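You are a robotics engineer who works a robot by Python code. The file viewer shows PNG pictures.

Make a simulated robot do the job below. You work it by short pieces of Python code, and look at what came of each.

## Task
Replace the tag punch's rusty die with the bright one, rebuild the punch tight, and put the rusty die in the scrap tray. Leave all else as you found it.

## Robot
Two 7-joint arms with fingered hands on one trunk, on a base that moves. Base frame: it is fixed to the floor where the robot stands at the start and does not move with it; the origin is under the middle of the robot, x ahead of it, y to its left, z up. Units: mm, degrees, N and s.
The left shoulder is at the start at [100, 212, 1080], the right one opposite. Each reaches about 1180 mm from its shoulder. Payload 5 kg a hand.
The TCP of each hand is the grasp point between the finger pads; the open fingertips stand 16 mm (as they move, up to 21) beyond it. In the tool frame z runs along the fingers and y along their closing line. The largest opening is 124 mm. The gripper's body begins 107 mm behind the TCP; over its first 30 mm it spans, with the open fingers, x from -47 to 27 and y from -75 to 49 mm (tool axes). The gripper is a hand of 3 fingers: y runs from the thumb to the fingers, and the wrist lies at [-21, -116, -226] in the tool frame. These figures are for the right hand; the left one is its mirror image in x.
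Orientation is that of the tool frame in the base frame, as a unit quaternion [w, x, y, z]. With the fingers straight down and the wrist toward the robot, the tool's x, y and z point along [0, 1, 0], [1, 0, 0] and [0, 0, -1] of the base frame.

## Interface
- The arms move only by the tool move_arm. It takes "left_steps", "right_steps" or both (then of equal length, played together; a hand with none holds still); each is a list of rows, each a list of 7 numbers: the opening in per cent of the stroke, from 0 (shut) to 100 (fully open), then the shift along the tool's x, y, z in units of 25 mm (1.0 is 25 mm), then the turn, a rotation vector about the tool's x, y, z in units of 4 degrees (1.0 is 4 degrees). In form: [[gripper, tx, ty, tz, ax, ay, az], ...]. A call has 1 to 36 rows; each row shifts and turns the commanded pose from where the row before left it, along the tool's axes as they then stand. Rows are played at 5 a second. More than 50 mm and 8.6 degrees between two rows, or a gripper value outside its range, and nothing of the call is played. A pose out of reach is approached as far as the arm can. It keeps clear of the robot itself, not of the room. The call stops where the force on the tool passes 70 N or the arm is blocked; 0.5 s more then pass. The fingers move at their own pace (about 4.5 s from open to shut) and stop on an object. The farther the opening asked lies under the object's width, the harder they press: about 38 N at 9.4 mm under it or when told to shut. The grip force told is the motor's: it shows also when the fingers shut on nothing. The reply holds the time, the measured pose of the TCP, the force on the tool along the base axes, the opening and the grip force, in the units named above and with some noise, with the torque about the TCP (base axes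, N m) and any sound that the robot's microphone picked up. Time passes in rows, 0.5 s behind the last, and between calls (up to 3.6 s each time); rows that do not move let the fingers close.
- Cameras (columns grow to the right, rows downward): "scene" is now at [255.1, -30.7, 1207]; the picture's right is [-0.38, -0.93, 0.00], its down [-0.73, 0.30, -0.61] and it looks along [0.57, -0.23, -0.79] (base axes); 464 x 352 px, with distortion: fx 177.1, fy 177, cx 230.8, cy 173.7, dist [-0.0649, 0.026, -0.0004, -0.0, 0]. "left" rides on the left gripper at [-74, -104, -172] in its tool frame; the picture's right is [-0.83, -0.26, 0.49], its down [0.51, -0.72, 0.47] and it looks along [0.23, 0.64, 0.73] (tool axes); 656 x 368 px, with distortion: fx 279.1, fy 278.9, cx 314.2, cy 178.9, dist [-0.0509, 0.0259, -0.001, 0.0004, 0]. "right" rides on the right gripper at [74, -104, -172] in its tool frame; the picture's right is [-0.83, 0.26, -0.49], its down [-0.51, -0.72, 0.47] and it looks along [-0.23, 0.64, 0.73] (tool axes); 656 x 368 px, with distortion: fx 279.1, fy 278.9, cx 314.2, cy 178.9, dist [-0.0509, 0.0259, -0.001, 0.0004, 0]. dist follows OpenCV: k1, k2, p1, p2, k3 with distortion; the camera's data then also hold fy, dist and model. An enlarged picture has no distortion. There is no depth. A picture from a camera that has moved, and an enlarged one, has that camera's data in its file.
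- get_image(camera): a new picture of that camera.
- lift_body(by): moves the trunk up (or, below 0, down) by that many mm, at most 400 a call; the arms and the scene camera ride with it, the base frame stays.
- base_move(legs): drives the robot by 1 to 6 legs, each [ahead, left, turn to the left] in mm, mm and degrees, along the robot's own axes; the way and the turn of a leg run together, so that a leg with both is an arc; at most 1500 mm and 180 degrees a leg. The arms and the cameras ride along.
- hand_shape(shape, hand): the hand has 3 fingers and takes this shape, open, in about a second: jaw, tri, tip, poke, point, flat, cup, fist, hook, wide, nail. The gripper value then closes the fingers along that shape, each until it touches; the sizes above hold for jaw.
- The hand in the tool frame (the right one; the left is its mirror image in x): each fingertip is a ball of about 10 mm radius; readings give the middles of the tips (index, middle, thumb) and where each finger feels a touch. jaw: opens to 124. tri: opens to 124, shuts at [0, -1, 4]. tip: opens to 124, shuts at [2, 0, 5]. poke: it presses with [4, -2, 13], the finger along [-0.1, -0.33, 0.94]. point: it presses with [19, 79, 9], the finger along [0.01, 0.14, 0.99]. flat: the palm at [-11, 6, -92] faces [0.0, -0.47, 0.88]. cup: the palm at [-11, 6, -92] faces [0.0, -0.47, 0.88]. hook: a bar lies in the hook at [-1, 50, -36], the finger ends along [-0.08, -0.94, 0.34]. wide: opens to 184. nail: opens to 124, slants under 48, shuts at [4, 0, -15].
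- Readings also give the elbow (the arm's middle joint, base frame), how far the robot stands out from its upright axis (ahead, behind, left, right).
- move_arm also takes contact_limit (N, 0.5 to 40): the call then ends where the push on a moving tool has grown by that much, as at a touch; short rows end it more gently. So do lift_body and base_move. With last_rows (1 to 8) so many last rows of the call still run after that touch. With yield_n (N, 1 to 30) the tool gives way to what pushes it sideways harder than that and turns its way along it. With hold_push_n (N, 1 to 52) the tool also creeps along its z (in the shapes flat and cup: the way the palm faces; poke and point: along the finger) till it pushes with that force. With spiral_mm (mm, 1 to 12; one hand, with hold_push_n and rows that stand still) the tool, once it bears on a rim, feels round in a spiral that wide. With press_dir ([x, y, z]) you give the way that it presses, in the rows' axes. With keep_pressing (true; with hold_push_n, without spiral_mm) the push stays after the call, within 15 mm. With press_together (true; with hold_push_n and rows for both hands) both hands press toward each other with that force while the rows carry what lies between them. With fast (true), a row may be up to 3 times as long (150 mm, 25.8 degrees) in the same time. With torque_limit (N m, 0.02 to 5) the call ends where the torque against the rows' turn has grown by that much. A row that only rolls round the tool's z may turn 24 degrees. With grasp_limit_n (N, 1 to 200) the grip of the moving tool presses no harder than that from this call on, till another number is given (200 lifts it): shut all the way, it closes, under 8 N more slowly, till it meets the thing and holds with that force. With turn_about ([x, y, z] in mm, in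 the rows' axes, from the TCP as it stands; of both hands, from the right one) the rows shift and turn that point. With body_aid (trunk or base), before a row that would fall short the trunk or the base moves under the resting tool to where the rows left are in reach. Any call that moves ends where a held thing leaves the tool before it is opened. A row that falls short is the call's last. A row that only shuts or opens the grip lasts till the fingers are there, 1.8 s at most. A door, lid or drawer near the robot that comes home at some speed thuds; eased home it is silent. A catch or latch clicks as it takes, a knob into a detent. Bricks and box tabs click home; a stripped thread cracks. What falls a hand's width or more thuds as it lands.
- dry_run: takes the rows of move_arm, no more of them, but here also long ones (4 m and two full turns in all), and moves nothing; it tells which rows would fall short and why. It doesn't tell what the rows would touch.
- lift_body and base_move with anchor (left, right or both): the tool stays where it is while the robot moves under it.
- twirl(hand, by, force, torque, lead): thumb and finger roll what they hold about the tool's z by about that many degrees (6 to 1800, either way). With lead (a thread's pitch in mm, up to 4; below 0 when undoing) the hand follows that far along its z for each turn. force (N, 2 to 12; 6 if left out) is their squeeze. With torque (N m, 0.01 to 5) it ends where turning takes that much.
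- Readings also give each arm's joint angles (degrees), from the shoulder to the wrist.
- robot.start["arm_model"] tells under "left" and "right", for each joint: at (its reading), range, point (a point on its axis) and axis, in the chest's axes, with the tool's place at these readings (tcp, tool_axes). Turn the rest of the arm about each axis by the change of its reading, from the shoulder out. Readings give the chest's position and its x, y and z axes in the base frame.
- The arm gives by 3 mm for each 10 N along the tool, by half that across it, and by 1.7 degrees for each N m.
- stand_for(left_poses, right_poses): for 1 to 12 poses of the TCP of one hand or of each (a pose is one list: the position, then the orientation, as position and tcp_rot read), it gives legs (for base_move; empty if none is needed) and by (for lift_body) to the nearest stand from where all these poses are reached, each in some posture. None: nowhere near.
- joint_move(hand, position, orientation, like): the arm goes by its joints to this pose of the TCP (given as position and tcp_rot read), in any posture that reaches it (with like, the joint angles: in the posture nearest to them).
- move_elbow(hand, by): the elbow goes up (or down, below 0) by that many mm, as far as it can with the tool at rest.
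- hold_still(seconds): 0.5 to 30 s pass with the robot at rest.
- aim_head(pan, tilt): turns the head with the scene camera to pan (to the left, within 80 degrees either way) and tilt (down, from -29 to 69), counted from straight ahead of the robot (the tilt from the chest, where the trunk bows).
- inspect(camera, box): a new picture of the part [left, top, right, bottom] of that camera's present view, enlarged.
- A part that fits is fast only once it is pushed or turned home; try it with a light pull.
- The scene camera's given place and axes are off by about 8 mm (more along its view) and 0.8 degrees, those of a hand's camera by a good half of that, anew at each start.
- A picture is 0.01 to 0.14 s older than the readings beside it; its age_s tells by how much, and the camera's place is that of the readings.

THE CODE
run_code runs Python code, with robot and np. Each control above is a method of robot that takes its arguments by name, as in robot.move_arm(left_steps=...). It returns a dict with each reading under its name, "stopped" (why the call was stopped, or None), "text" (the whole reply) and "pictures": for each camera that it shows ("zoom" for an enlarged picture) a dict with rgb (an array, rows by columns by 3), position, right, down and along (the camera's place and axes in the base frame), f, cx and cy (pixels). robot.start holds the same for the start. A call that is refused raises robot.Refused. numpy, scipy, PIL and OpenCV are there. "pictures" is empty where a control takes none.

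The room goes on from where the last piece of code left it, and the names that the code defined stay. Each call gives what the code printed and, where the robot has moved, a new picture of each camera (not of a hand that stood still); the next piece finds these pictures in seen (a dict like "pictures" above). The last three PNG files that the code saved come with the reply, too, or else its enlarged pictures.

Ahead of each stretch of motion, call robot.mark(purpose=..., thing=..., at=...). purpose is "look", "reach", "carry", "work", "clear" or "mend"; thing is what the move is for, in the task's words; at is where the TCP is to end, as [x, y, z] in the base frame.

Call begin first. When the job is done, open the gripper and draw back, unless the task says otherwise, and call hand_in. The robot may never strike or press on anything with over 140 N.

Request:
begin()

```text
The code runs in /workdir/runs/start0.
clock: 0.0
left_position: [758.1, 241.0, 1029.8]
left_tcp_rot: [0.0, 0.707, 0.707, 0.0]
left_force: [0.5, 0.4, -0.5]
left_ft_torque: [0.0, -0.01, 0.03]
left_opening: 123.5
left_grasp_force: 0.2
left_shape: jaw
left_fingertips: [[-8.9, 70.9, 4.7], [16.5, 71.1, 5.4], [0.9, -71.4, 2.2]]
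left_joint angles: [96.9, 35.6, -23.5, 112.4, 45.7, -115.2, 35.3]
left_elbow: [460.9, 481.9, 914.2]
right_position: [660.5, -267.9, 1025.4]
right_tcp_rot: [0.0, 0.707, 0.707, 0.0]
right_force: [-0.1, -0.9, -0.1]
right_ft_torque: [-0.01, -0.02, 0.02]
right_opening: 123.5
right_grasp_force: 0.2
right_shape: jaw
right_fingertips: [[9.3, 71.2, 4.1], [-15.3, 72.6, 5.1], [-0.6, -72.7, 1.3]]
right_joint angles: [101.6, 56.7, -34.5, 126.2, -115.0, 105.2, -129.5]
right_elbow: [367.2, -604.6, 989.8]
trunk travel left (down, up): [-269.0, 295.0]
robot x, y, heading: [-0.4, -0.8, 0.2]
stands out: [854.0, 298.0, 572.0, 696.0]
chest position: [82.8, -1.1, 1092.0]
chest axes: [[0.8043, 0.0, -0.5942], [0.0, 1.0, 0.0], [0.5942, 0.0, 0.8043]]
head pan, tilt: [-22.1, 52.1]
at 0 s; pictures: scene, right, left
```

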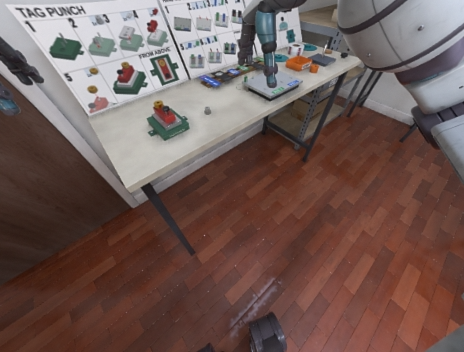

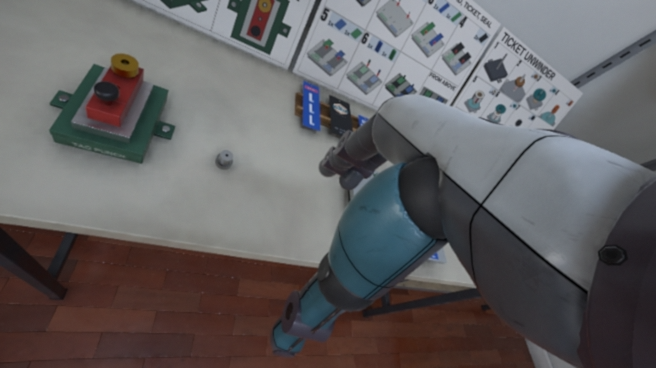

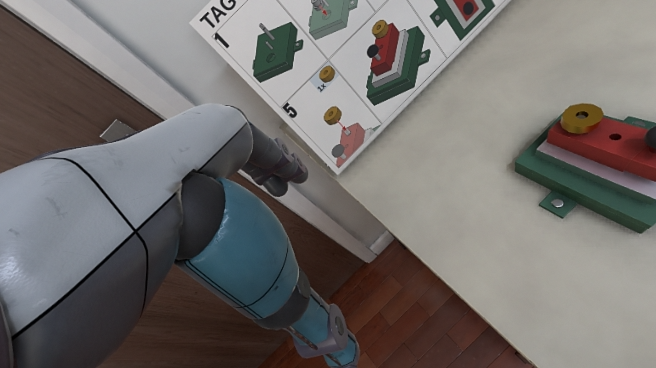

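```python
from PIL import Image
import numpy as np
def save(p,name): Image.fromarray(p['rgb']).save(name)
def zoom(cam,box,name):
    r=robot.inspect(camera=cam,box=box); p=r['pictures']['zoom']; save(p,name); return p
z1=zoom('scene',[20,0,190,120],'a.png')
z2=zoom('scene',[130,80,230,155],'b.png')
z3=zoom('scene',[190,10,370,130],'c.png')
print(z1['rgb'].shape, {k:v for k,v in z1.items() if k!='rgb'})
print(robot.start.keys())
print(robot.start['arm_model'])
```

```text
(354, 464, 3) {'position': array([ 255.1,  -30.7, 1207. ]), 'right': array([-0.3759, -0.9267,  0.    ]), 'down': array([-0.7309,  0.2965, -0.6147]), 'along': array([ 0.5696, -0.2311, -0.7888]), 'f': 462.5, 'cx': 571.3, 'cy': 484.0, 'age_s': 0.089}
dict_keys(['stopped', 'text', 'clock', 'left_position', 'left_tcp_rot', 'left_force', 'left_ft_torque', 'left_opening', 'left_grasp_force', 'left_shape', 'left_fingertips', 'left_joint angles', 'left_elbow', 'right_position', 'right_tcp_rot', 'right_force', 'right_ft_torque', 'right_opening', 'right_grasp_force', 'right_shape', 'right_fingertips', 'right_joint angles', 'right_elbow', 'trunk travel left (down, up)', 'robot x, y, heading', 'stands out', 'chest position', 'chest axes', 'head pan, tilt', 'pictures', 'arm_model'])
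{'left': {'at': [96.88, 35.55, -23.53, 112.44, 45.73, -115.17, 35.26], 'range': [[-66.0, 170.0], [-23.0, 147.0], [-147.0, 147.0], [2.0, 144.0], [-164.0, 164.0], [-115.0, 115.0], [-172.0, 172.0]], 'point': [[20.0, 127.9, 0.0], [20.0, 211.7, 0.0], [135.9, 295.2, 14.0], [410.7, 478.2, 80.3], [411.4, 419.3, 213.7], [352.3, 262.5, 462.8], [405.0, 262.5, 447.1]], 'axis': [[0.0, -1.0, 0.0], [-0.1198, 0.0, 0.9928], [-0.8077, -0.5815, -0.0975], [0.5771, -0.7459, -0.3325], [0.1968, 0.5222, -0.8298], [-0.1647, -0.8167, -0.5531], [-0.9585, 0.0001, 0.2852]], 'slides': [False, False, False, False, False, False, False], 'tcp': [579.4, 241.1, 350.2], 'tool_axes': [[0.0, 1.0, -0.0003], [0.8046, 0.0001, 0.5938], [0.5938, -0.0002, -0.8046]]}, 'right': {'at': [101.56, 56.73, -34.46, 126.2, -115.01, 105.21, -129.54], 'range': [[-66.0, 170.0], [-23.0, 147.0], [-147.0, 147.0], [2.0, 144.0], [-164.0, 164.0], [-115.0, 115.0], [-172.0, 172.0]], 'point': [[20.0, -128.0, 0.0], [20.0, -211.7, 0.0], [97.1, -331.7, 15.8], [287.8, -600.6, 85.0], [298.9, -513.0, 201.1], [275.8, -289.5, 400.3], [328.5, -289.5, 384.7]], 'axis': [[0.0, -1.0, 0.0], [0.2005, 0.0, -0.9797], [0.5375, -0.8361, 0.11], [-0.7888, -0.4523, 0.4162], [-0.0768, 0.7443, 0.6634], [-0.2191, 0.6365, -0.7395], [0.9588, -0.0002, -0.2842]], 'slides': [False, False, False, False, False, False, False], 'tcp': [503.0, -268.2, 287.9], 'tool_axes': [[0.0001, 1.0, -0.0002], [0.804, 0.0, 0.5946], [0.5946, -0.0002, -0.804]]}}
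at 0 s; pictures: a.png, b.png, c.png
```

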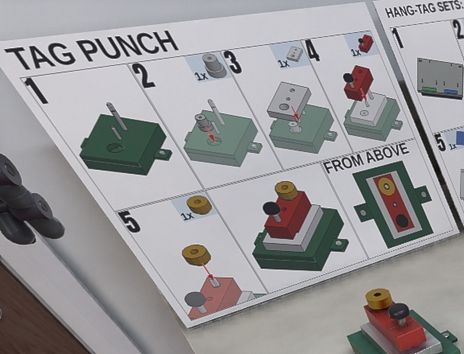

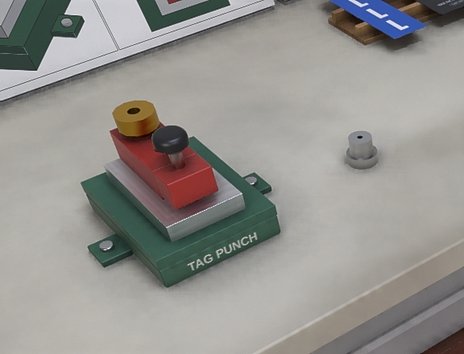

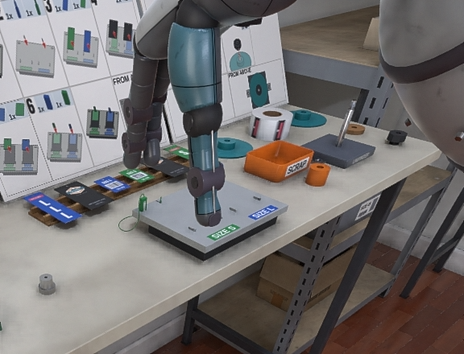

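```python
def zs(cam,box,name,s=2):
    r=robot.inspect(camera=cam,box=box); p=r['pictures']['zoom']
    im=Image.fromarray(p['rgb']); im=im.resize((im.width*s,im.height*s),Image.LANCZOS); im.save(name); return p
z1=zs('scene',[40,10,120,65],'a.png')
z2=zs('scene',[105,5,175,58],'b.png')
z3=zs('scene',[105,50,185,105],'c.png')
```

```text
at 0 s; pictures: a.png, b.png, c.png
```

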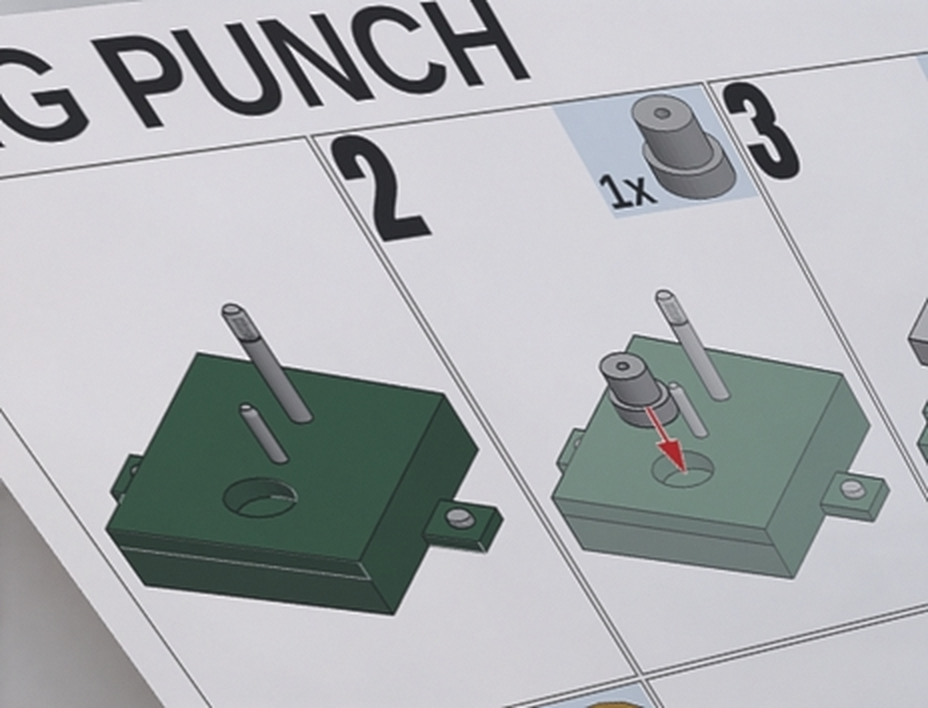

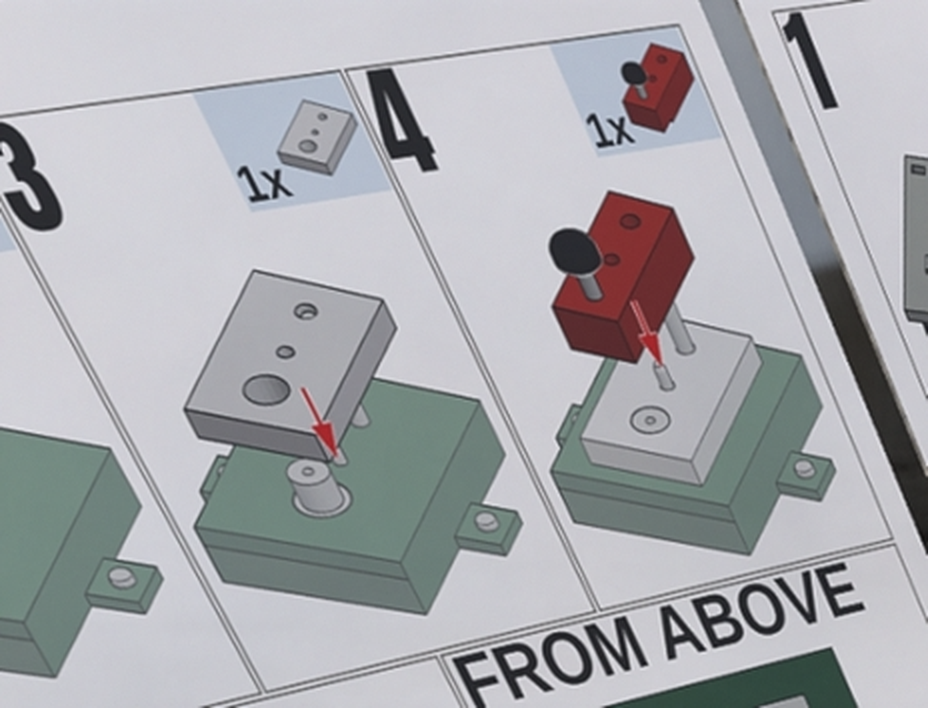

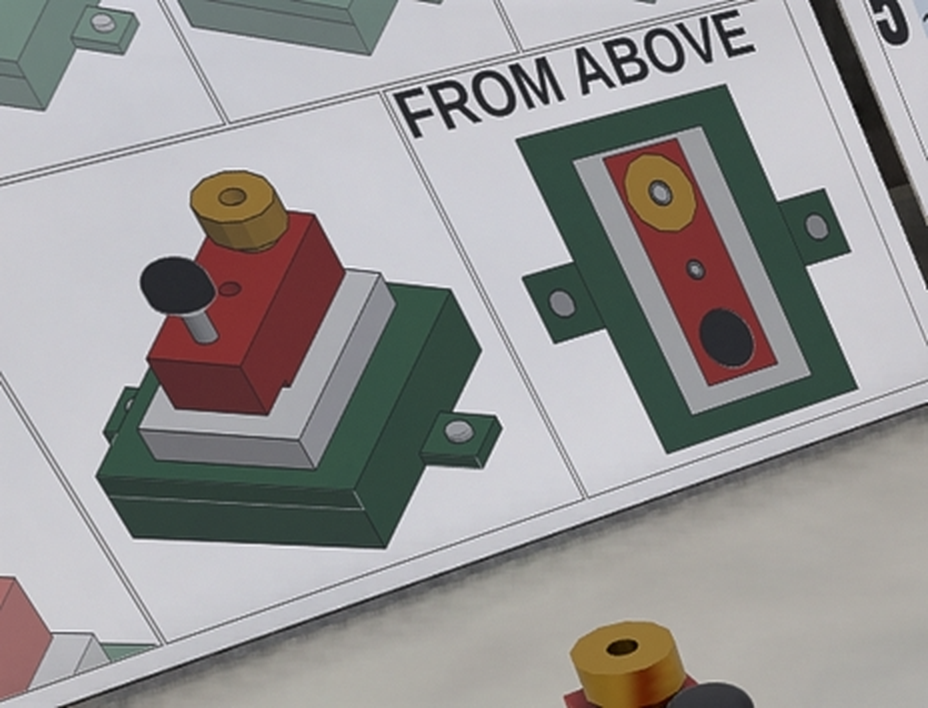

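```python
zl=zs('left',[490,85,656,245],'a.png')
zr=zs('right',[35,40,190,175],'b.png')
zd=zs('right',[190,135,260,180],'c.png')
```

```text
at 0 s; pictures: a.png, b.png, c.png
```

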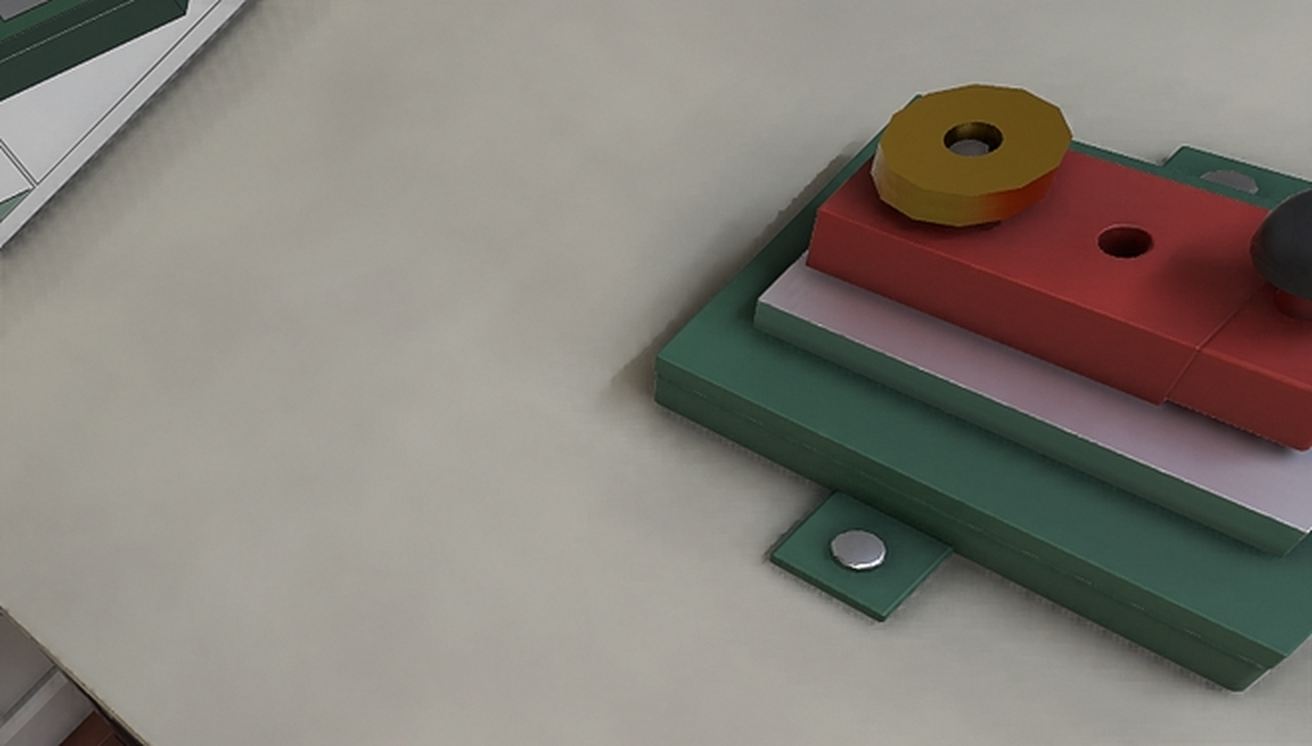

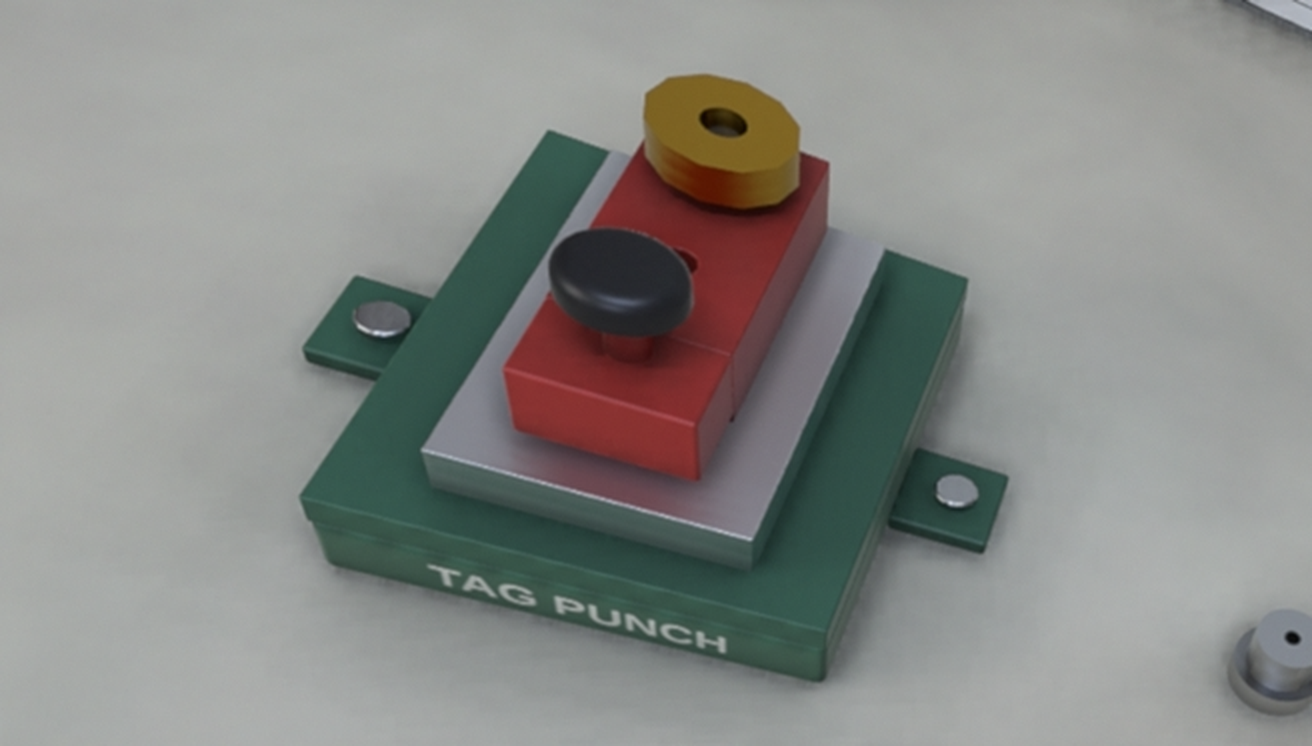

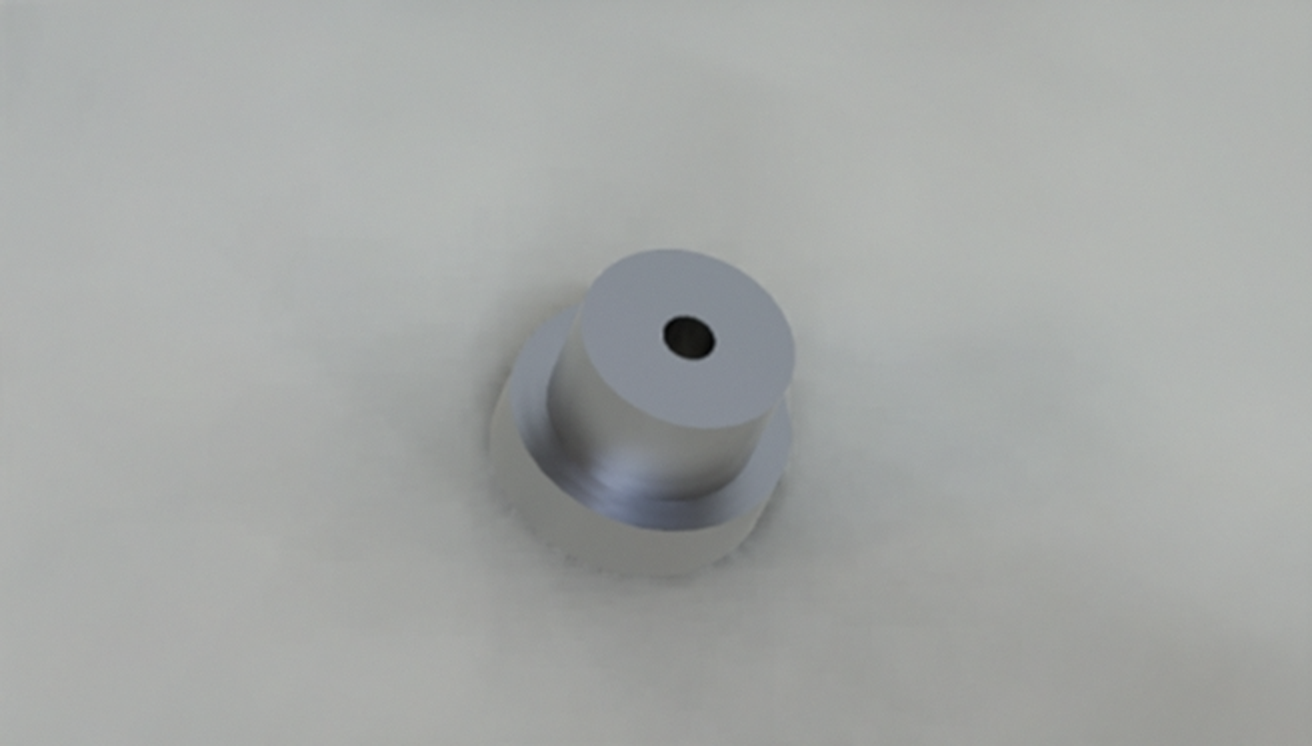

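```python
zsn=zs('scene',[140,92,200,146],'a.png')
z5=zs('scene',[60,62,125,118],'b.png')
z5l=zs('left',[280,50,400,180],'c.png')
for z in (zl,zr,zd,zsn): print(z['rgb'].shape,{k:v for k,v in z.items() if k!='rgb'})
```

```text
(373, 656, 3) {'position': array([ 653.2,  167.3, 1201. ]), 'right': array([-0.2627, -0.8305, -0.4911]), 'down': array([-0.7215,  0.5071, -0.4716]), 'along': array([ 0.6407,  0.2305, -0.7324]), 'f': 634.5, 'cx': -137.2, 'cy': 218.0, 'age_s': 0.106}
(373, 656, 3) {'position': array([ 555.9, -195.5, 1196.2]), 'right': array([ 0.2618, -0.8296,  0.4931]), 'down': array([-0.7205, -0.5079, -0.4721]), 'along': array([ 0.6421, -0.2317, -0.7307]), 'f': 751.7, 'cx': 882.9, 'cy': 382.8, 'age_s': 0.091}
(373, 656, 3) {'position': array([ 555.9, -195.5, 1196.2]), 'right': array([ 0.2618, -0.8296,  0.4931]), 'down': array([-0.7205, -0.5079, -0.4721]), 'along': array([ 0.6421, -0.2317, -0.7307]), 'f': 2284.7, 'cx': 1063.8, 'cy': 363.1, 'age_s': 0.091}
(354, 464, 3) {'position': array([ 255.1,  -30.7, 1207. ]), 'right': array([-0.3759, -0.9267,  0.    ]), 'down': array([-0.7309,  0.2965, -0.6147]), 'along': array([ 0.5696, -0.2311, -0.7888]), 'f': 1119.6, 'cx': 624.1, 'cy': 530.2, 'age_s': 0.089}
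at 0 s; pictures: a.png, b.png, c.png
```

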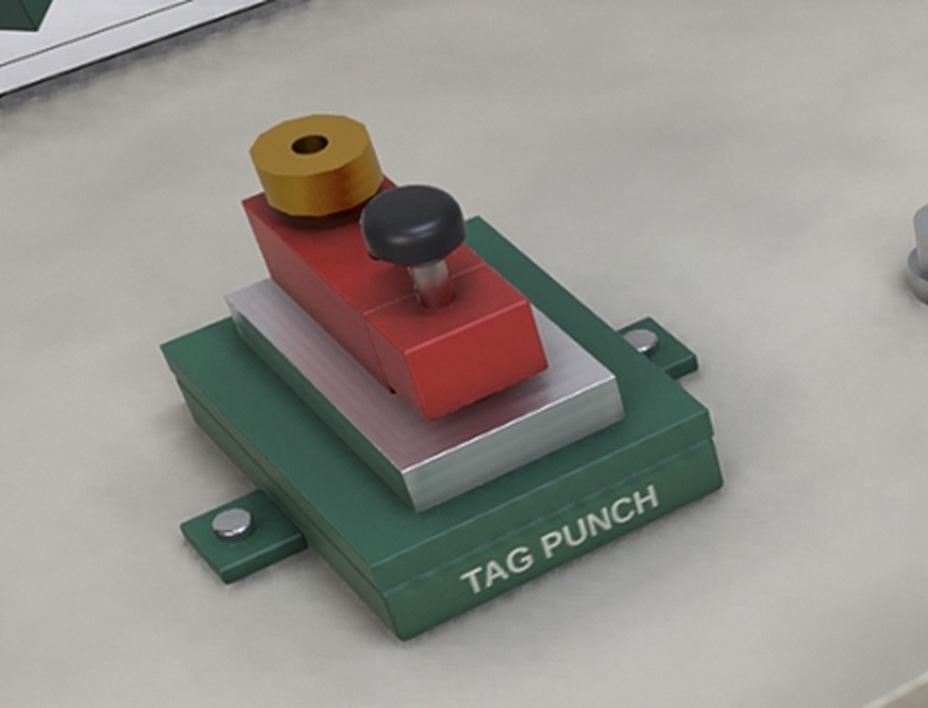

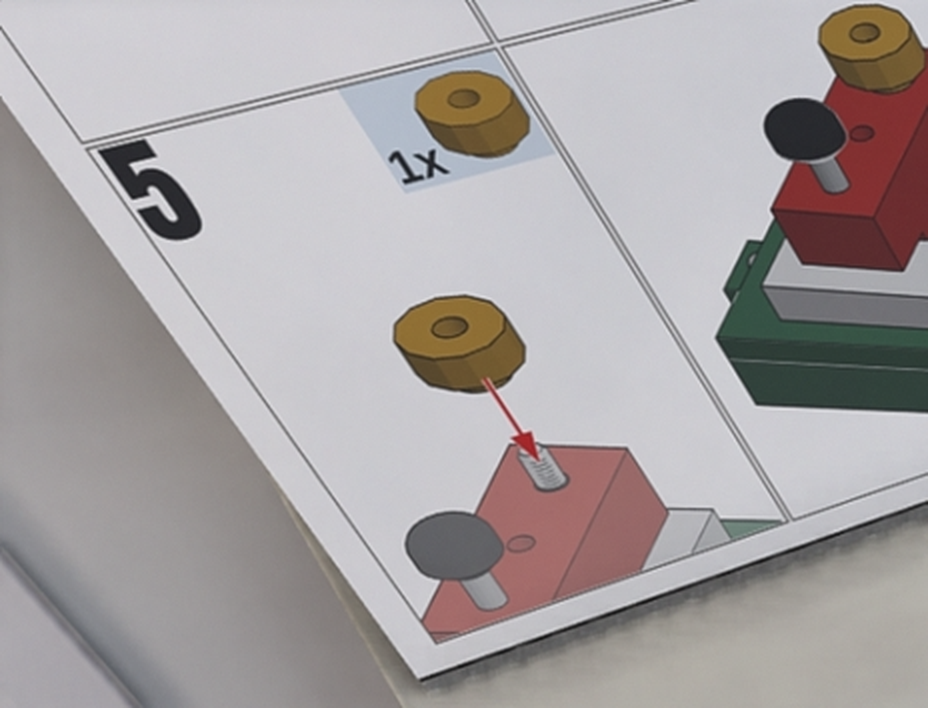

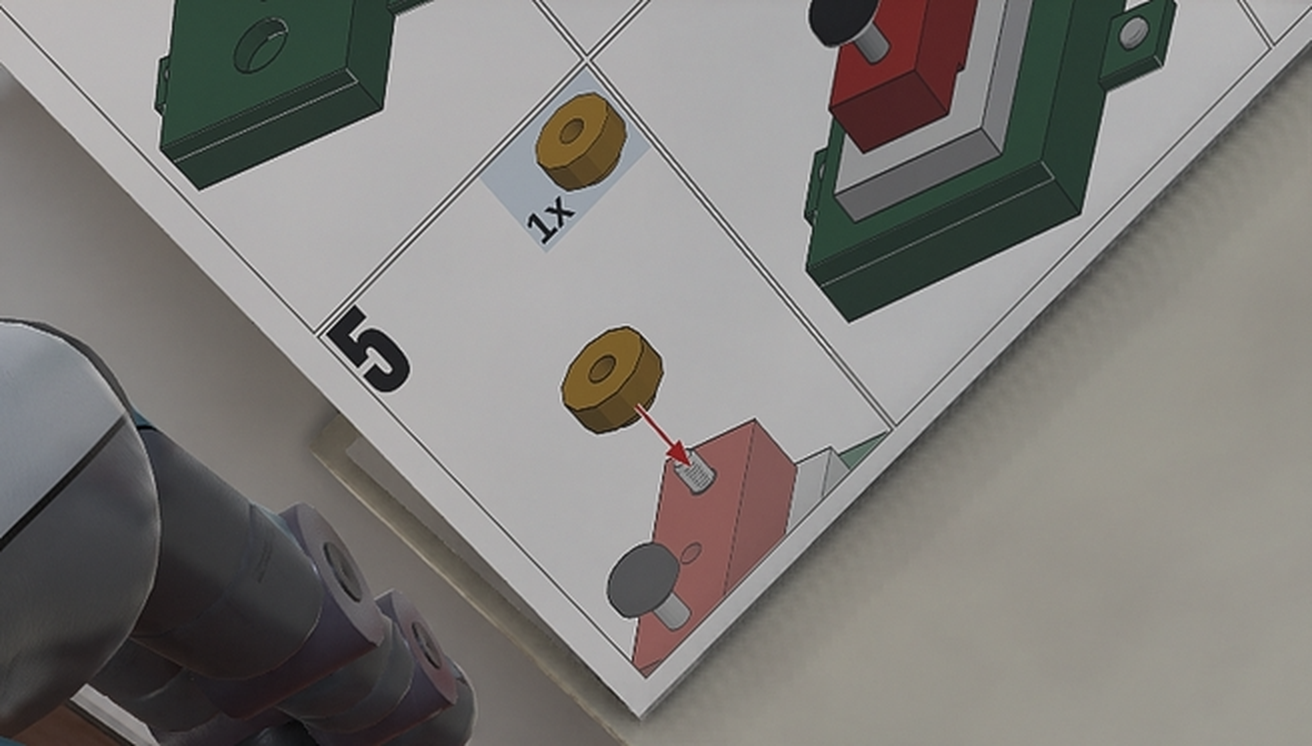

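```python
def ray(p,U,V,s=2):
    u=(U+.5)/s-.5; v=(V+.5)/s-.5
    d=np.array(p['along'])+np.array(p['right'])*(u-p['cx'])/p['f']+np.array(p['down'])*(v-p['cy'])/p['f']
    return np.array(p['position'],float), d/np.linalg.norm(d)
def tri(*rs):
    A=np.zeros((3,3));b=np.zeros(3)
    for o,d in rs:
        M=np.eye(3)-np.outer(d,d);A+=M;b+=M@o
    x=np.linalg.solve(A,b)
    return x.round(1),[round(float(np.linalg.norm(np.cross(x-o,d))),1) for o,d in rs]
def onz(r,z):
    o,d=r; return (o+d*(z-o[2])/d[2]).round(1)
def proj(p,X,s=2):
    d=np.array(X,float)-p['position']; z=d@p['along']
    return np.array([(p['cx']+p['f']*(d@p['right'])/z+.5)*s-.5,(p['cy']+p['f']*(d@p['down'])/z+.5)*s-.5]).T
F={'nut':dict(l=(973,138),r=(723,122),s=(309,144)),
'boltL':dict(l=(859,548),r=(382,317),s=(231,519)),
'boltR':dict(r=(957,490),s=(640,340)),
'baseBL':dict(l=(657,356),r=(548,130),s=(161,346)),
'baseFL':dict(l=(1286,656),r=(301,496),s=(372,566)),
'baseFR':dict(r=(828,633),s=(709,410)),
'baseBR':dict(l=(918,95),r=(968,280),s=(477,216)),
'plateFL':dict(l=(1308,532),r=(422,450),s=(404,472)),
'plateFR':dict(r=(753,541),s=(616,376)),
'plateBL':dict(l=(758,300),r=(611,152),s=(224,299)),
'headBL':dict(l=(818,208),s=(243,201)),
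'headFL':dict(r=(505,369),s=(408,351)),
'headFR':dict(r=(696,423),s=(529,301)),
'hole':dict(l=(1125,241),r=(675,260)),
}
cams=dict(l=zl,r=zr,s=zsn)
for k,v in F.items():
    print(k,tri(*[ray(cams[c],*uv) for c,uv in v.items()]), tri(*[ray(cams[c],*uv) for c,uv in v.items() if c!='s']) if len(v)==3 else '')
```

```text
nut (array([797.9, -14. , 920.1]), [3.9, 3.9, 3.6]) (array([798.5, -15.8, 917. ]), [3.1, 3.1])
boltL (array([755.5,  32.1, 854.6]), [4.4, 4.2, 3.3]) (array([755.9,  31. , 850.6]), [3.6, 3.6])
boltR (array([797.2, -77. , 852.1]), [2.1, 2.1]) 
baseBL (array([811.4,  37.6, 869.8]), [4.0, 3.8, 3.2]) (array([812.2,  36.5, 866.4]), [3.4, 3.4])
baseFL (array([702.6,   1.3, 871. ]), [4.8, 4.5, 3.2]) (array([7.025e+02, 2.000e-01, 8.671e+02]), [4.0, 4.0])
baseFR (array([735.7, -84.5, 869. ]), [2.5, 2.5]) 
baseBR (array([839.7, -47.5, 870.3]), [3.8, 3.8, 3.5]) (array([840.6, -49.3, 866.9]), [3.0, 3.0])
plateFL (array([717.1, -11.7, 883.1]), [4.5, 4.2, 3.2]) (array([717.1, -13. , 879.5]), [3.7, 3.7])
plateFR (array([739.8, -65. , 881.2]), [2.5, 2.5]) 
plateBL (array([806.3,  18.3, 881.6]), [3.7, 3.8, 3.4]) (array([807. ,  16.8, 878.4]), [3.0, 3.0])
headBL (array([802.9,   8.7, 908.8]), [1.4, 1.4]) 
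headFL (array([734. , -20.8, 903. ]), [2.5, 2.5]) 
headFR (array([744.7, -50. , 902.4]), [2.3, 2.3]) 
hole (array([771.6, -24.4, 902.2]), [3.3, 3.3])
at 0 s; pictures: none, as the robot has not moved
```

```python
import cv2
from scipy.spatial.transform import Rotation as R, Slerp
print(tri(ray(zr,329,561),ray(zsn,402,640),ray(zl,1238,691)))
S=robot.start['pictures']
print({k:v for k,v in S['scene'].items() if k!='rgb'})
def rayd(p,u,v):
    K=np.array([[p['f'],0,p['cx']],[0,p.get('fy',p['f']),p['cy']],[0,0,1]])
    n=cv2.undistortPoints(np.array([[[u,v]]],float),K,np.array(p['dist'],float)).ravel()
    d=p['along']+p['right']*n[0]+p['down']*n[1]
    return np.array(p['position'],float),d/np.linalg.norm(d)
for n,uv in dict(cornerFL=(127,187),edge=(300,92),cornerBL=(88,118),tray=(298,65),die=(208,112),posterR=(183,82)).items(): print(n,onz(rayd(S['scene'],*uv),848))
print('poster corner',onz(rayd(S['left'],339,176),848),'edge',onz(rayd(S['left'],530,362),848))
print('die',onz(ray(zd,689,337),868))
zt=zs('scene',[270,42,330,86],'a.png')
zw=zs('right',[0,0,400,260],'b.png')
def Rdown(yaw):
    c,s=np.cos(np.radians(yaw)),np.sin(np.radians(yaw))
    return R.from_matrix(np.array([[-s,c,0],[c,s,0],[0,0,-1]]).T)
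def q(Rr):
    x,y,z,w=Rr.as_quat(); return [w,x,y,z]
def Rq(qq): return R.from_quat([qq[1],qq[2],qq[3],qq[0]])
print(robot.stand_for(left_poses=[[798,-14,915]+q(Rdown(-71.5)),[770,-24,880]+q(Rdown(-71.5)),[770,-24,980]+q(Rdown(-71.5)),[740,100,860]+q(Rdown(-71.5)),[740,130,980]+q(Rdown(-71.5))]))
```

```text
(array([703.2,   1.1, 848.5]), [4.5, 3.1, 4.6])
{'position': array([ 255.1,  -30.7, 1207. ]), 'right': array([-0.3759, -0.9267,  0.    ]), 'down': array([-0.7309,  0.2965, -0.6147]), 'along': array([ 0.5696, -0.2311, -0.7888]), 'f': 177.1, 'cx': 230.8, 'cy': 173.7, 'fy': 177.0, 'dist': array([-0.0649,  0.026 , -0.0004, -0.    ,  0.    ]), 'model': 'radial', 'age_s': 0.089}
cornerFL [572.1 117.9 848. ]
edge [ 804.5 -563.2  848. ]
cornerBL [939.4 241.8 848. ]
tray [1047.1 -729.1  848. ]
die [ 803.7 -165.5  848. ]
posterR [1074.3 -133.3  848. ]
poster corner [939.2 236.6 848. ] edge [639.9 146.3 848. ]
die [ 796.9 -167.2  868. ]
{'stopped': None, 'text': 'legs: []\nby: 0.0', 'legs': [], 'by': 0.0, 'pictures': {}}
at 0 s; pictures: scene, a.png, b.png
```

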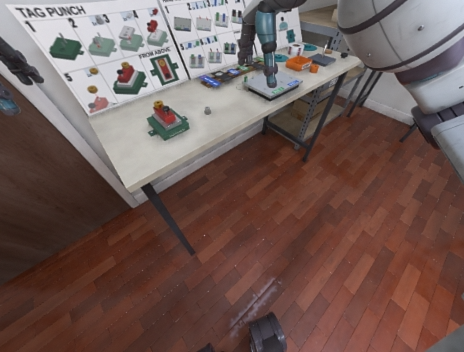

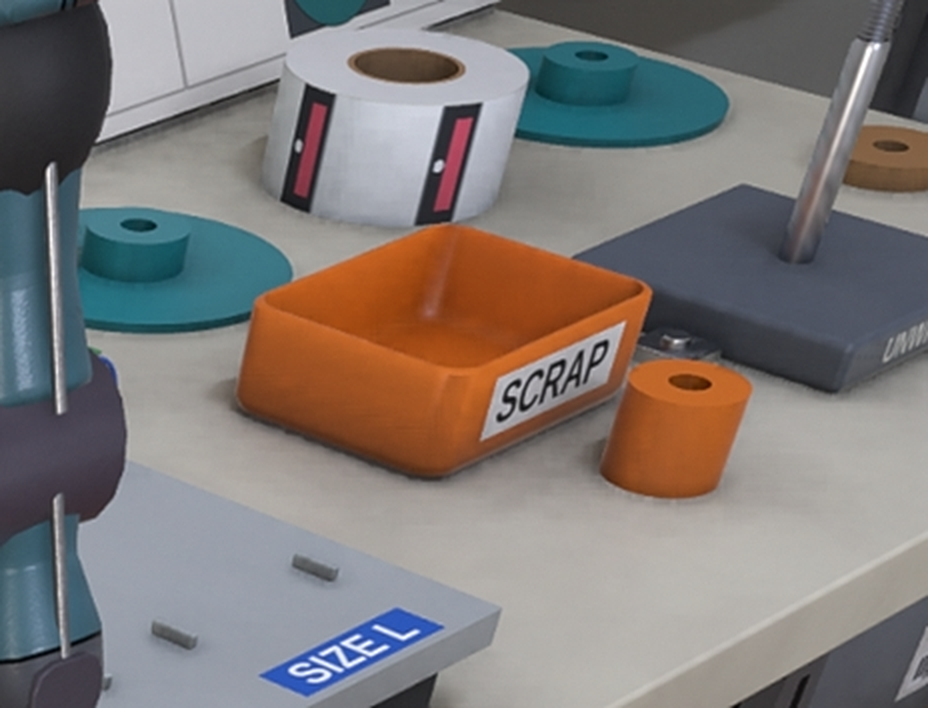

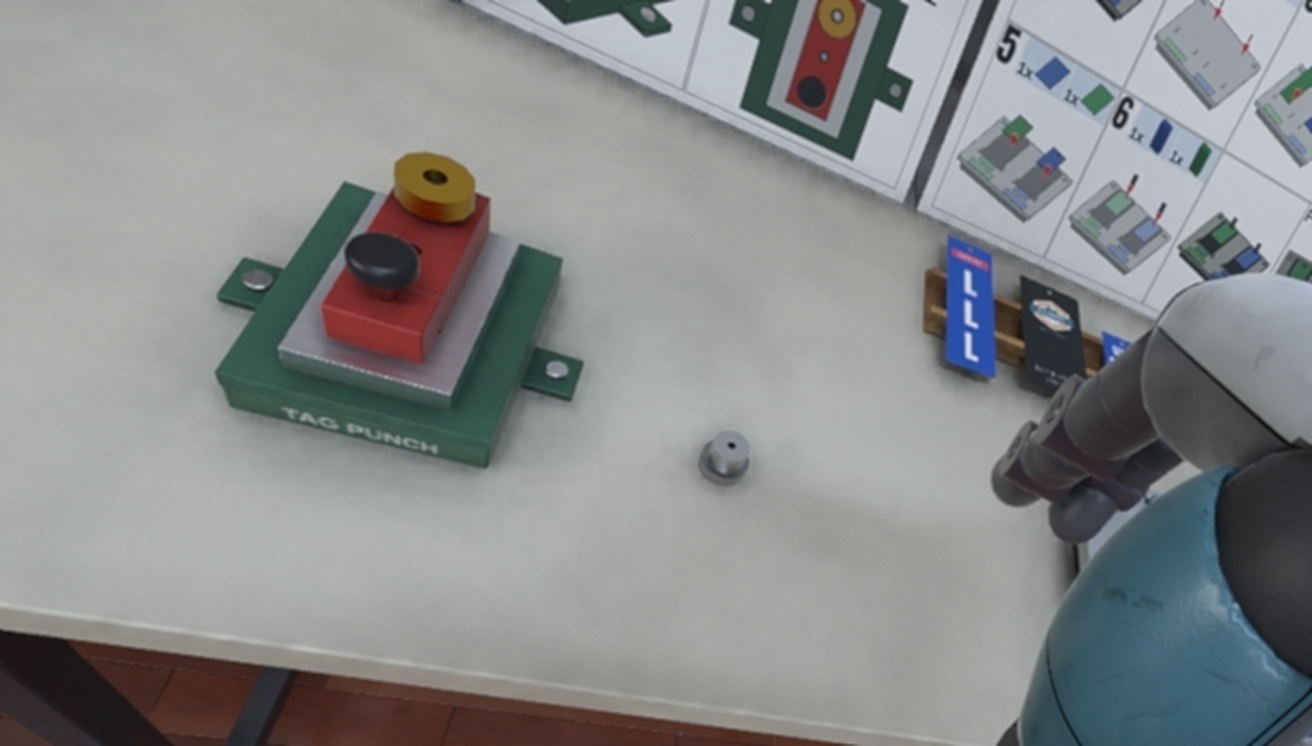

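```python
for n,uv,z in [('botFL',(440,478),848),('botBL',(237,408),848)]:
    print(n,onz(ray(zt,*uv),z))
# rim height from vertical edge
o,d=ray(zt,456,378); b=onz(ray(zt,440,478),848); t=((b[:2]-o[:2])@d[:2])/(d[:2]@d[:2]); print(o+t*d); zr_=(o+t*d)[2]
C=[onz(ray(zt,*uv),zr_) for uv in [(456,378),(252,300),(448,222),(655,287)]]; print(C,np.mean(C,0))
tray=np.mean(C,0)
L=[[798,-14,915]+q(Rdown(-71.5)),[770,-24,880]+q(Rdown(-71.5)),[770,-24,980]+q(Rdown(-71.5)),[700,90,860]+q(Rdown(-71.5)),[740,130,980]+q(Rdown(-71.5))]
for yaw in (-30,0,18):
    print(yaw,robot.stand_for(left_poses=L,right_poses=[[tray[0],tray[1],875]+q(Rdown(yaw)),[tray[0],tray[1],960]+q(Rdown(yaw)),[797,-167,865]+q(Rdown(18)),[748,-32,880]+q(Rdown(18))])['text'])
AM=robot.start['arm_model']
def fk(hand,th,st):
    m=AM[hand]; Rm=np.eye(3); t=np.zeros(3); pts=[]
    for i in range(7):
        a=np.array(m['axis'][i]); p=np.array(m['point'][i]); pts.append(Rm@p+t)
        Ri=R.from_rotvec(a/np.linalg.norm(a)*np.radians(th[i]-m['at'][i])).as_matrix()
        t=Rm@(p-Ri@p)+t; Rm=Rm@Ri
    Ca=np.array(st['chest axes']).T; cp=np.array(st['chest position'])
    return cp+Ca@(Rm@np.array(m['tcp'])+t), Ca@Rm@np.array(m['tool_axes']).T, [cp+Ca@p for p in pts]
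print(fk('left',robot.start['left_joint angles'],robot.start))
```

```text
botFL [ 974.7 -681.4  848. ]
botBL [1046.9 -651.3  848. ]
[ 977.23975134 -678.56909571  876.73942333]
[array([ 977.2, -678.6,  876.7]), array([1056.2, -654.8,  876.7]), array([1090.9, -757.5,  876.7]), array([1015.3, -785.7,  876.7])] [1034.9  -719.15  876.7 ]
-30 legs: [[225.0, -75.0, 0.0]]
by: 0.0
0 legs: [[225.0, -150.0, 0.0]]
by: 0.0
18 legs: [[225.0, -150.0, 0.0]]
by: 0.0
(array([ 757.05586544,  240.92123887, 1029.69057349]), array([[-2.72364774e-03,  9.99972235e-01, -5.20347774e-04],
       [ 9.99996267e-01,  2.64532454e-03, -3.31029222e-04],
       [-3.70989380e-04, -5.21201651e-04, -9.99975695e-01]]), [array([  98.886,  126.8  , 1080.116]), array([  98.886,  210.6  , 1080.116]), array([ 200.37984913,  294.20184524, 1022.57983136]), array([460.69129825, 477.46079088, 912.79998882]), array([ 540.58845329,  418.68572064, 1019.69572937]), array([ 641.25686456,  262.05578335, 1255.19724854]), array([ 674.31351304,  262.13424099, 1211.2547001 ])])
at 0 s; pictures: scene
```

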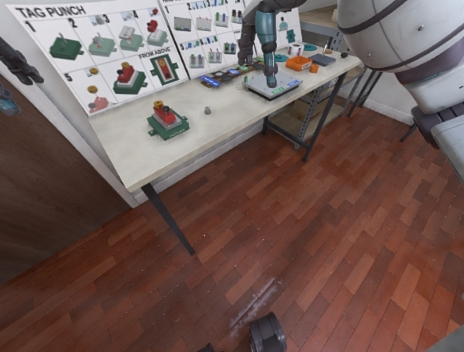

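```python
from scipy.optimize import least_squares
def stand(dx,dy,dth,dz=0):
    Rz=R.from_euler('z',dth,degrees=True).as_matrix()
    return {'chest position':Rz@np.array(robot.start['chest position'])+[dx,dy,dz],'chest axes':(Rz@np.array(robot.start['chest axes']).T).T}
def ik(hand,P,Rr,st,th0):
    rg=np.array(AM[hand]['range']); th0=np.clip(th0,rg[:,0]+.5,rg[:,1]-.5)
    mid=rg.mean(1);hw=(rg[:,1]-rg[:,0])/2
    def f(th):
        p,M,_=fk(hand,th,st)
        return np.r_[p-P,300*(R.from_matrix(M)*Rr.inv()).as_rotvec(),0.01*(th-th0),1.0*((th-mid)/hw)**5]
    s=least_squares(f,th0,bounds=(rg[:,0],rg[:,1]))
    return s.x.round(0),round(float(np.linalg.norm(s.fun[:6])),1),fk(hand,s.x,st)[2][3].round(0)
for sd in [(0,0,0),(200,-150,0),(170,-170,0),(200,-200,10)]:
    st=stand(*sd); print(sd)
    th=np.array(robot.start['left_joint angles'])
    for P in ([798,-14,980],[798,-14,915],[770,-24,875],[700,90,860],[740,130,980]):
        r=ik('left',np.array(P),Rdown(-71.5),st,th); th=r[0]; print('  L',P,r)
    th=np.array(robot.start['right_joint angles'])
    for P,y in (([748,-32,950],30),([748,-32,880],30),([797,-167,865],30),([1035,-719,960],-10),([1035,-719,870],-10)):
        r=ik('right',np.array(P),Rdown(y),st,th); th=r[0]; print('  R',P,r)
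print(onz(rayd(S['scene'],268,315),120))
```

```text
(0, 0, 0)
  L [798, -14, 980] (array([106.,  21., -42.,  90.,  77., -92., -16.]), 0.0, array([534., 363., 947.]))
  L [798, -14, 915] (array([105.,  26., -50.,  92.,  80., -83., -16.]), 0.0, array([518., 396., 939.]))
  L [770, -24, 875] (array([104.,  29., -55.,  97.,  80., -78., -13.]), 0.0, array([505., 418., 931.]))
  L [700, 90, 860] (array([ 99.,  46., -54., 110.,  86., -75., -15.]), 0.0, array([424., 533., 936.]))
  L [740, 130, 980] (array([112.,  46., -54., 102.,  97., -81., -18.]), 0.0, array([ 447.,  533., 1012.]))
  R [748, -32, 950] (array([ 113.,   38.,  -61.,  112., -116.,   84., -143.]), 0.0, array([ 490., -481., 1006.]))
  R [748, -32, 880] (array([ 115.,   41.,  -73.,  113., -118.,   73., -139.]), 0.0, array([ 476., -502., 1017.]))
  R [797, -167, 865] (array([ 120.,   53.,  -80.,  106., -108.,   62., -154.]), 0.0, array([ 414., -573., 1051.]))
  R [1035, -719, 960] (array([ 137.,   47., -102.,   37.,  -90.,   51., -172.]), 65.6, array([ 444., -541., 1138.]))
  R [1035, -719, 870] (array([ 131.,   48., -101.,   37.,  -90.,   46., -172.]), 61.1, array([ 447., -542., 1098.]))
(200, -150, 0)
  L [798, -14, 980] (array([ 94.,  47., -31., 123.,  93., -93.,  -5.]), 0.0, array([604., 397., 925.]))
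  L [798, -14, 915] (array([ 92.,  53., -39., 125.,  91., -83.,  -8.]), 0.0, array([568., 427., 927.]))
  L [770, -24, 875] (array([ 90.,  56., -43., 130.,  88., -77.,  -7.]), 0.0, array([545., 443., 928.]))
  L [700, 90, 860] (array([ 82.,  81., -42., 136., 102., -62., -22.]), 0.0, array([ 385.,  530., 1032.]))
  L [740, 130, 980] (array([ 95.,  77., -37., 126., 113., -77., -23.]), 0.0, array([ 420.,  523., 1039.]))
  R [748, -32, 950] (array([ 123.,   24.,  -73.,  131., -118.,   94., -109.]), 0.0, array([ 749., -527., 1062.]))
  R [748, -32, 880] (array([ 125.,   26.,  -85.,  132., -124.,   85., -104.]), 0.0, array([ 744., -542., 1075.]))
  R [797, -167, 865] (array([ 124.,   46.,  -86.,  134., -122.,   74., -118.]), 0.0, array([ 656., -683., 1070.]))
  R [1035, -719, 960] (array([ 129.,   71.,  -81.,   86., -106.,   68., -153.]), 0.0, array([ 491., -802., 1095.]))
  R [1035, -719, 870] (array([ 124.,   72.,  -86.,   88., -108.,   60., -150.]), 0.0, array([ 483., -806., 1077.]))
(170, -170, 0)
  L [798, -14, 980] (array([ 95.,  47., -31., 119.,  93., -93., -10.]), 0.0, array([574., 378., 927.]))
  L [798, -14, 915] (array([ 92.,  53., -39., 120.,  92., -83., -13.]), 0.0, array([539., 408., 931.]))
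  L [770, -24, 875] (array([ 90.,  56., -43., 125.,  90., -77., -12.]), 0.0, array([514., 425., 931.]))
  L [700, 90, 860] (array([ 81.,  80., -41., 131., 103., -64., -26.]), 0.0, array([ 364.,  507., 1023.]))
  L [740, 130, 980] (array([ 95.,  76., -37., 121., 112., -80., -26.]), 0.0, array([ 403.,  499., 1032.]))
  R [748, -32, 950] (array([ 122.,   22.,  -72.,  126., -119.,   93., -112.]), 0.0, array([ 725., -530., 1055.]))
  R [748, -32, 880] (array([ 124.,   24.,  -85.,  127., -124.,   84., -107.]), 0.0, array([ 720., -546., 1068.]))
  R [797, -167, 865] (array([ 124.,   43.,  -86.,  129., -121.,   73., -119.]), 0.0, array([ 644., -681., 1068.]))
  R [1035, -719, 960] (array([ 130.,   66.,  -82.,   83., -107.,   68., -152.]), 0.0, array([ 492., -807., 1099.]))
  R [1035, -719, 870] (array([ 125.,   68.,  -87.,   84., -109.,   60., -149.]), 0.0, array([ 484., -812., 1078.]))
(200, -200, 10)
  L [798, -14, 980] (array([ 99.,  39., -37., 117.,  93., -94., -12.]), 0.0, array([560., 366., 926.]))
  L [798, -14, 915] (array([ 97.,  45., -46., 119.,  92., -84., -15.]), 0.0, array([525., 396., 929.]))
  L [770, -24, 875] (array([ 96.,  48., -50., 124.,  91., -78., -14.]), 0.0, array([499., 412., 928.]))
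  L [700, 90, 860] (array([ 88.,  68., -46., 129., 101., -71., -27.]), 0.0, array([355., 484., 977.]))
  L [740, 130, 980] (array([103.,  65., -45., 119., 111., -83., -28.]), 0.0, array([ 398.,  480., 1016.]))
  R [748, -32, 950] (array([ 125.,   29.,  -74.,  132., -118.,   96., -103.]), 0.0, array([ 798., -517., 1077.]))
  R [748, -32, 880] (array([ 128.,   31.,  -87.,  133., -124.,   87.,  -97.]), 0.0, array([ 794., -530., 1090.]))
  R [797, -167, 865] (array([ 126.,   52.,  -88.,  137., -123.,   77., -111.]), 0.0, array([ 714., -686., 1080.]))
  R [1035, -719, 960] (array([ 128.,   84.,  -79.,   95., -108.,   71., -148.]), 0.0, array([ 502., -842., 1090.]))
  R [1035, -719, 870] (array([ 121.,   85.,  -82.,   96., -111.,   61., -144.]), 0.0, array([ 493., -845., 1078.]))
[ 157.4 -187.8  120. ]
at 0 s; pictures: none, as the robot has not moved
```

```python
import time,pickle
def mosaic(cam,zf=3):
    W,H=(464,352) if cam=='scene' else (656,368)
    base=robot.get_image(camera=cam); p0=base['pictures'][cam]
    f=p0['f']*zf; Wm,Hm=int(W*zf*1.1),int(H*zf*1.1); cx,cy=p0['cx']*zf*1.1,p0['cy']*zf*1.1
    acc=np.zeros((Hm,Wm,3),np.float32); wt=np.zeros((Hm,Wm),np.float32)
    n=zf+1
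    for i in range(n):
        for j in range(n):
            box=[int(max(0,i*W/n-4)),int(max(0,j*H/n-3)),int(min(W,(i+1)*W/n+4)),int(min(H,(j+1)*H/n+3))]
            z=robot.inspect(camera=cam,box=box)['pictures']['zoom']
            s=f/z['f']; M=np.array([[s,0,cx-s*z['cx']],[0,s,cy-s*z['cy']]])
            h,w=z['rgb'].shape[:2]
            ww=np.minimum.outer(np.minimum(np.arange(h),np.arange(h)[::-1]),np.minimum(np.arange(w),np.arange(w)[::-1])).astype(np.float32)
            wq=cv2.warpAffine(ww,M,(Wm,Hm))
            acc+=cv2.warpAffine(z['rgb'].astype(np.float32),M,(Wm,Hm),flags=cv2.INTER_CUBIC,borderMode=cv2.BORDER_REPLICATE)*wq[...,None]; wt+=wq
    m={k:np.array(p0[k],float) for k in('position','right','down','along')}
    m.update(rgb=np.clip(acc/np.maximum(wt,1e-3)[...,None],0,255).astype(np.uint8),f=f,cx=cx,cy=cy,cam=cam)
    return m
t0=time.time()
V={}
for c in('left','right','scene'):
    V[c[0]+'0']=mosaic(c,4)
print(time.time()-t0)
for n,k in zip('abc',V): Image.fromarray(V[k]['rgb']).reduce(2).save(n+'.png')
st=stand(170,-150,0)
print(ik('right',np.array([660,-268,1025]),Rdown(0),st,np.array(robot.start['right_joint angles'])))
print(ik('left',np.array([758,241,1030]),Rdown(0),st,np.array(robot.start['left_joint angles'])))
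print(robot.get_image(camera='left').keys())
```

```text
66.03523087501526
(array([144.,  52., -75., 144., -95., 100., -90.]), 17.0, array([ 571., -721., 1184.]))
(array([ 86.,  81., -20., 129.,  79., -90.,  42.]), 0.0, array([ 356.,  531., 1050.]))
dict_keys(['stopped', 'text', 'taken', 'pictures'])
at 0 s; pictures: a.png, b.png, c.png
```

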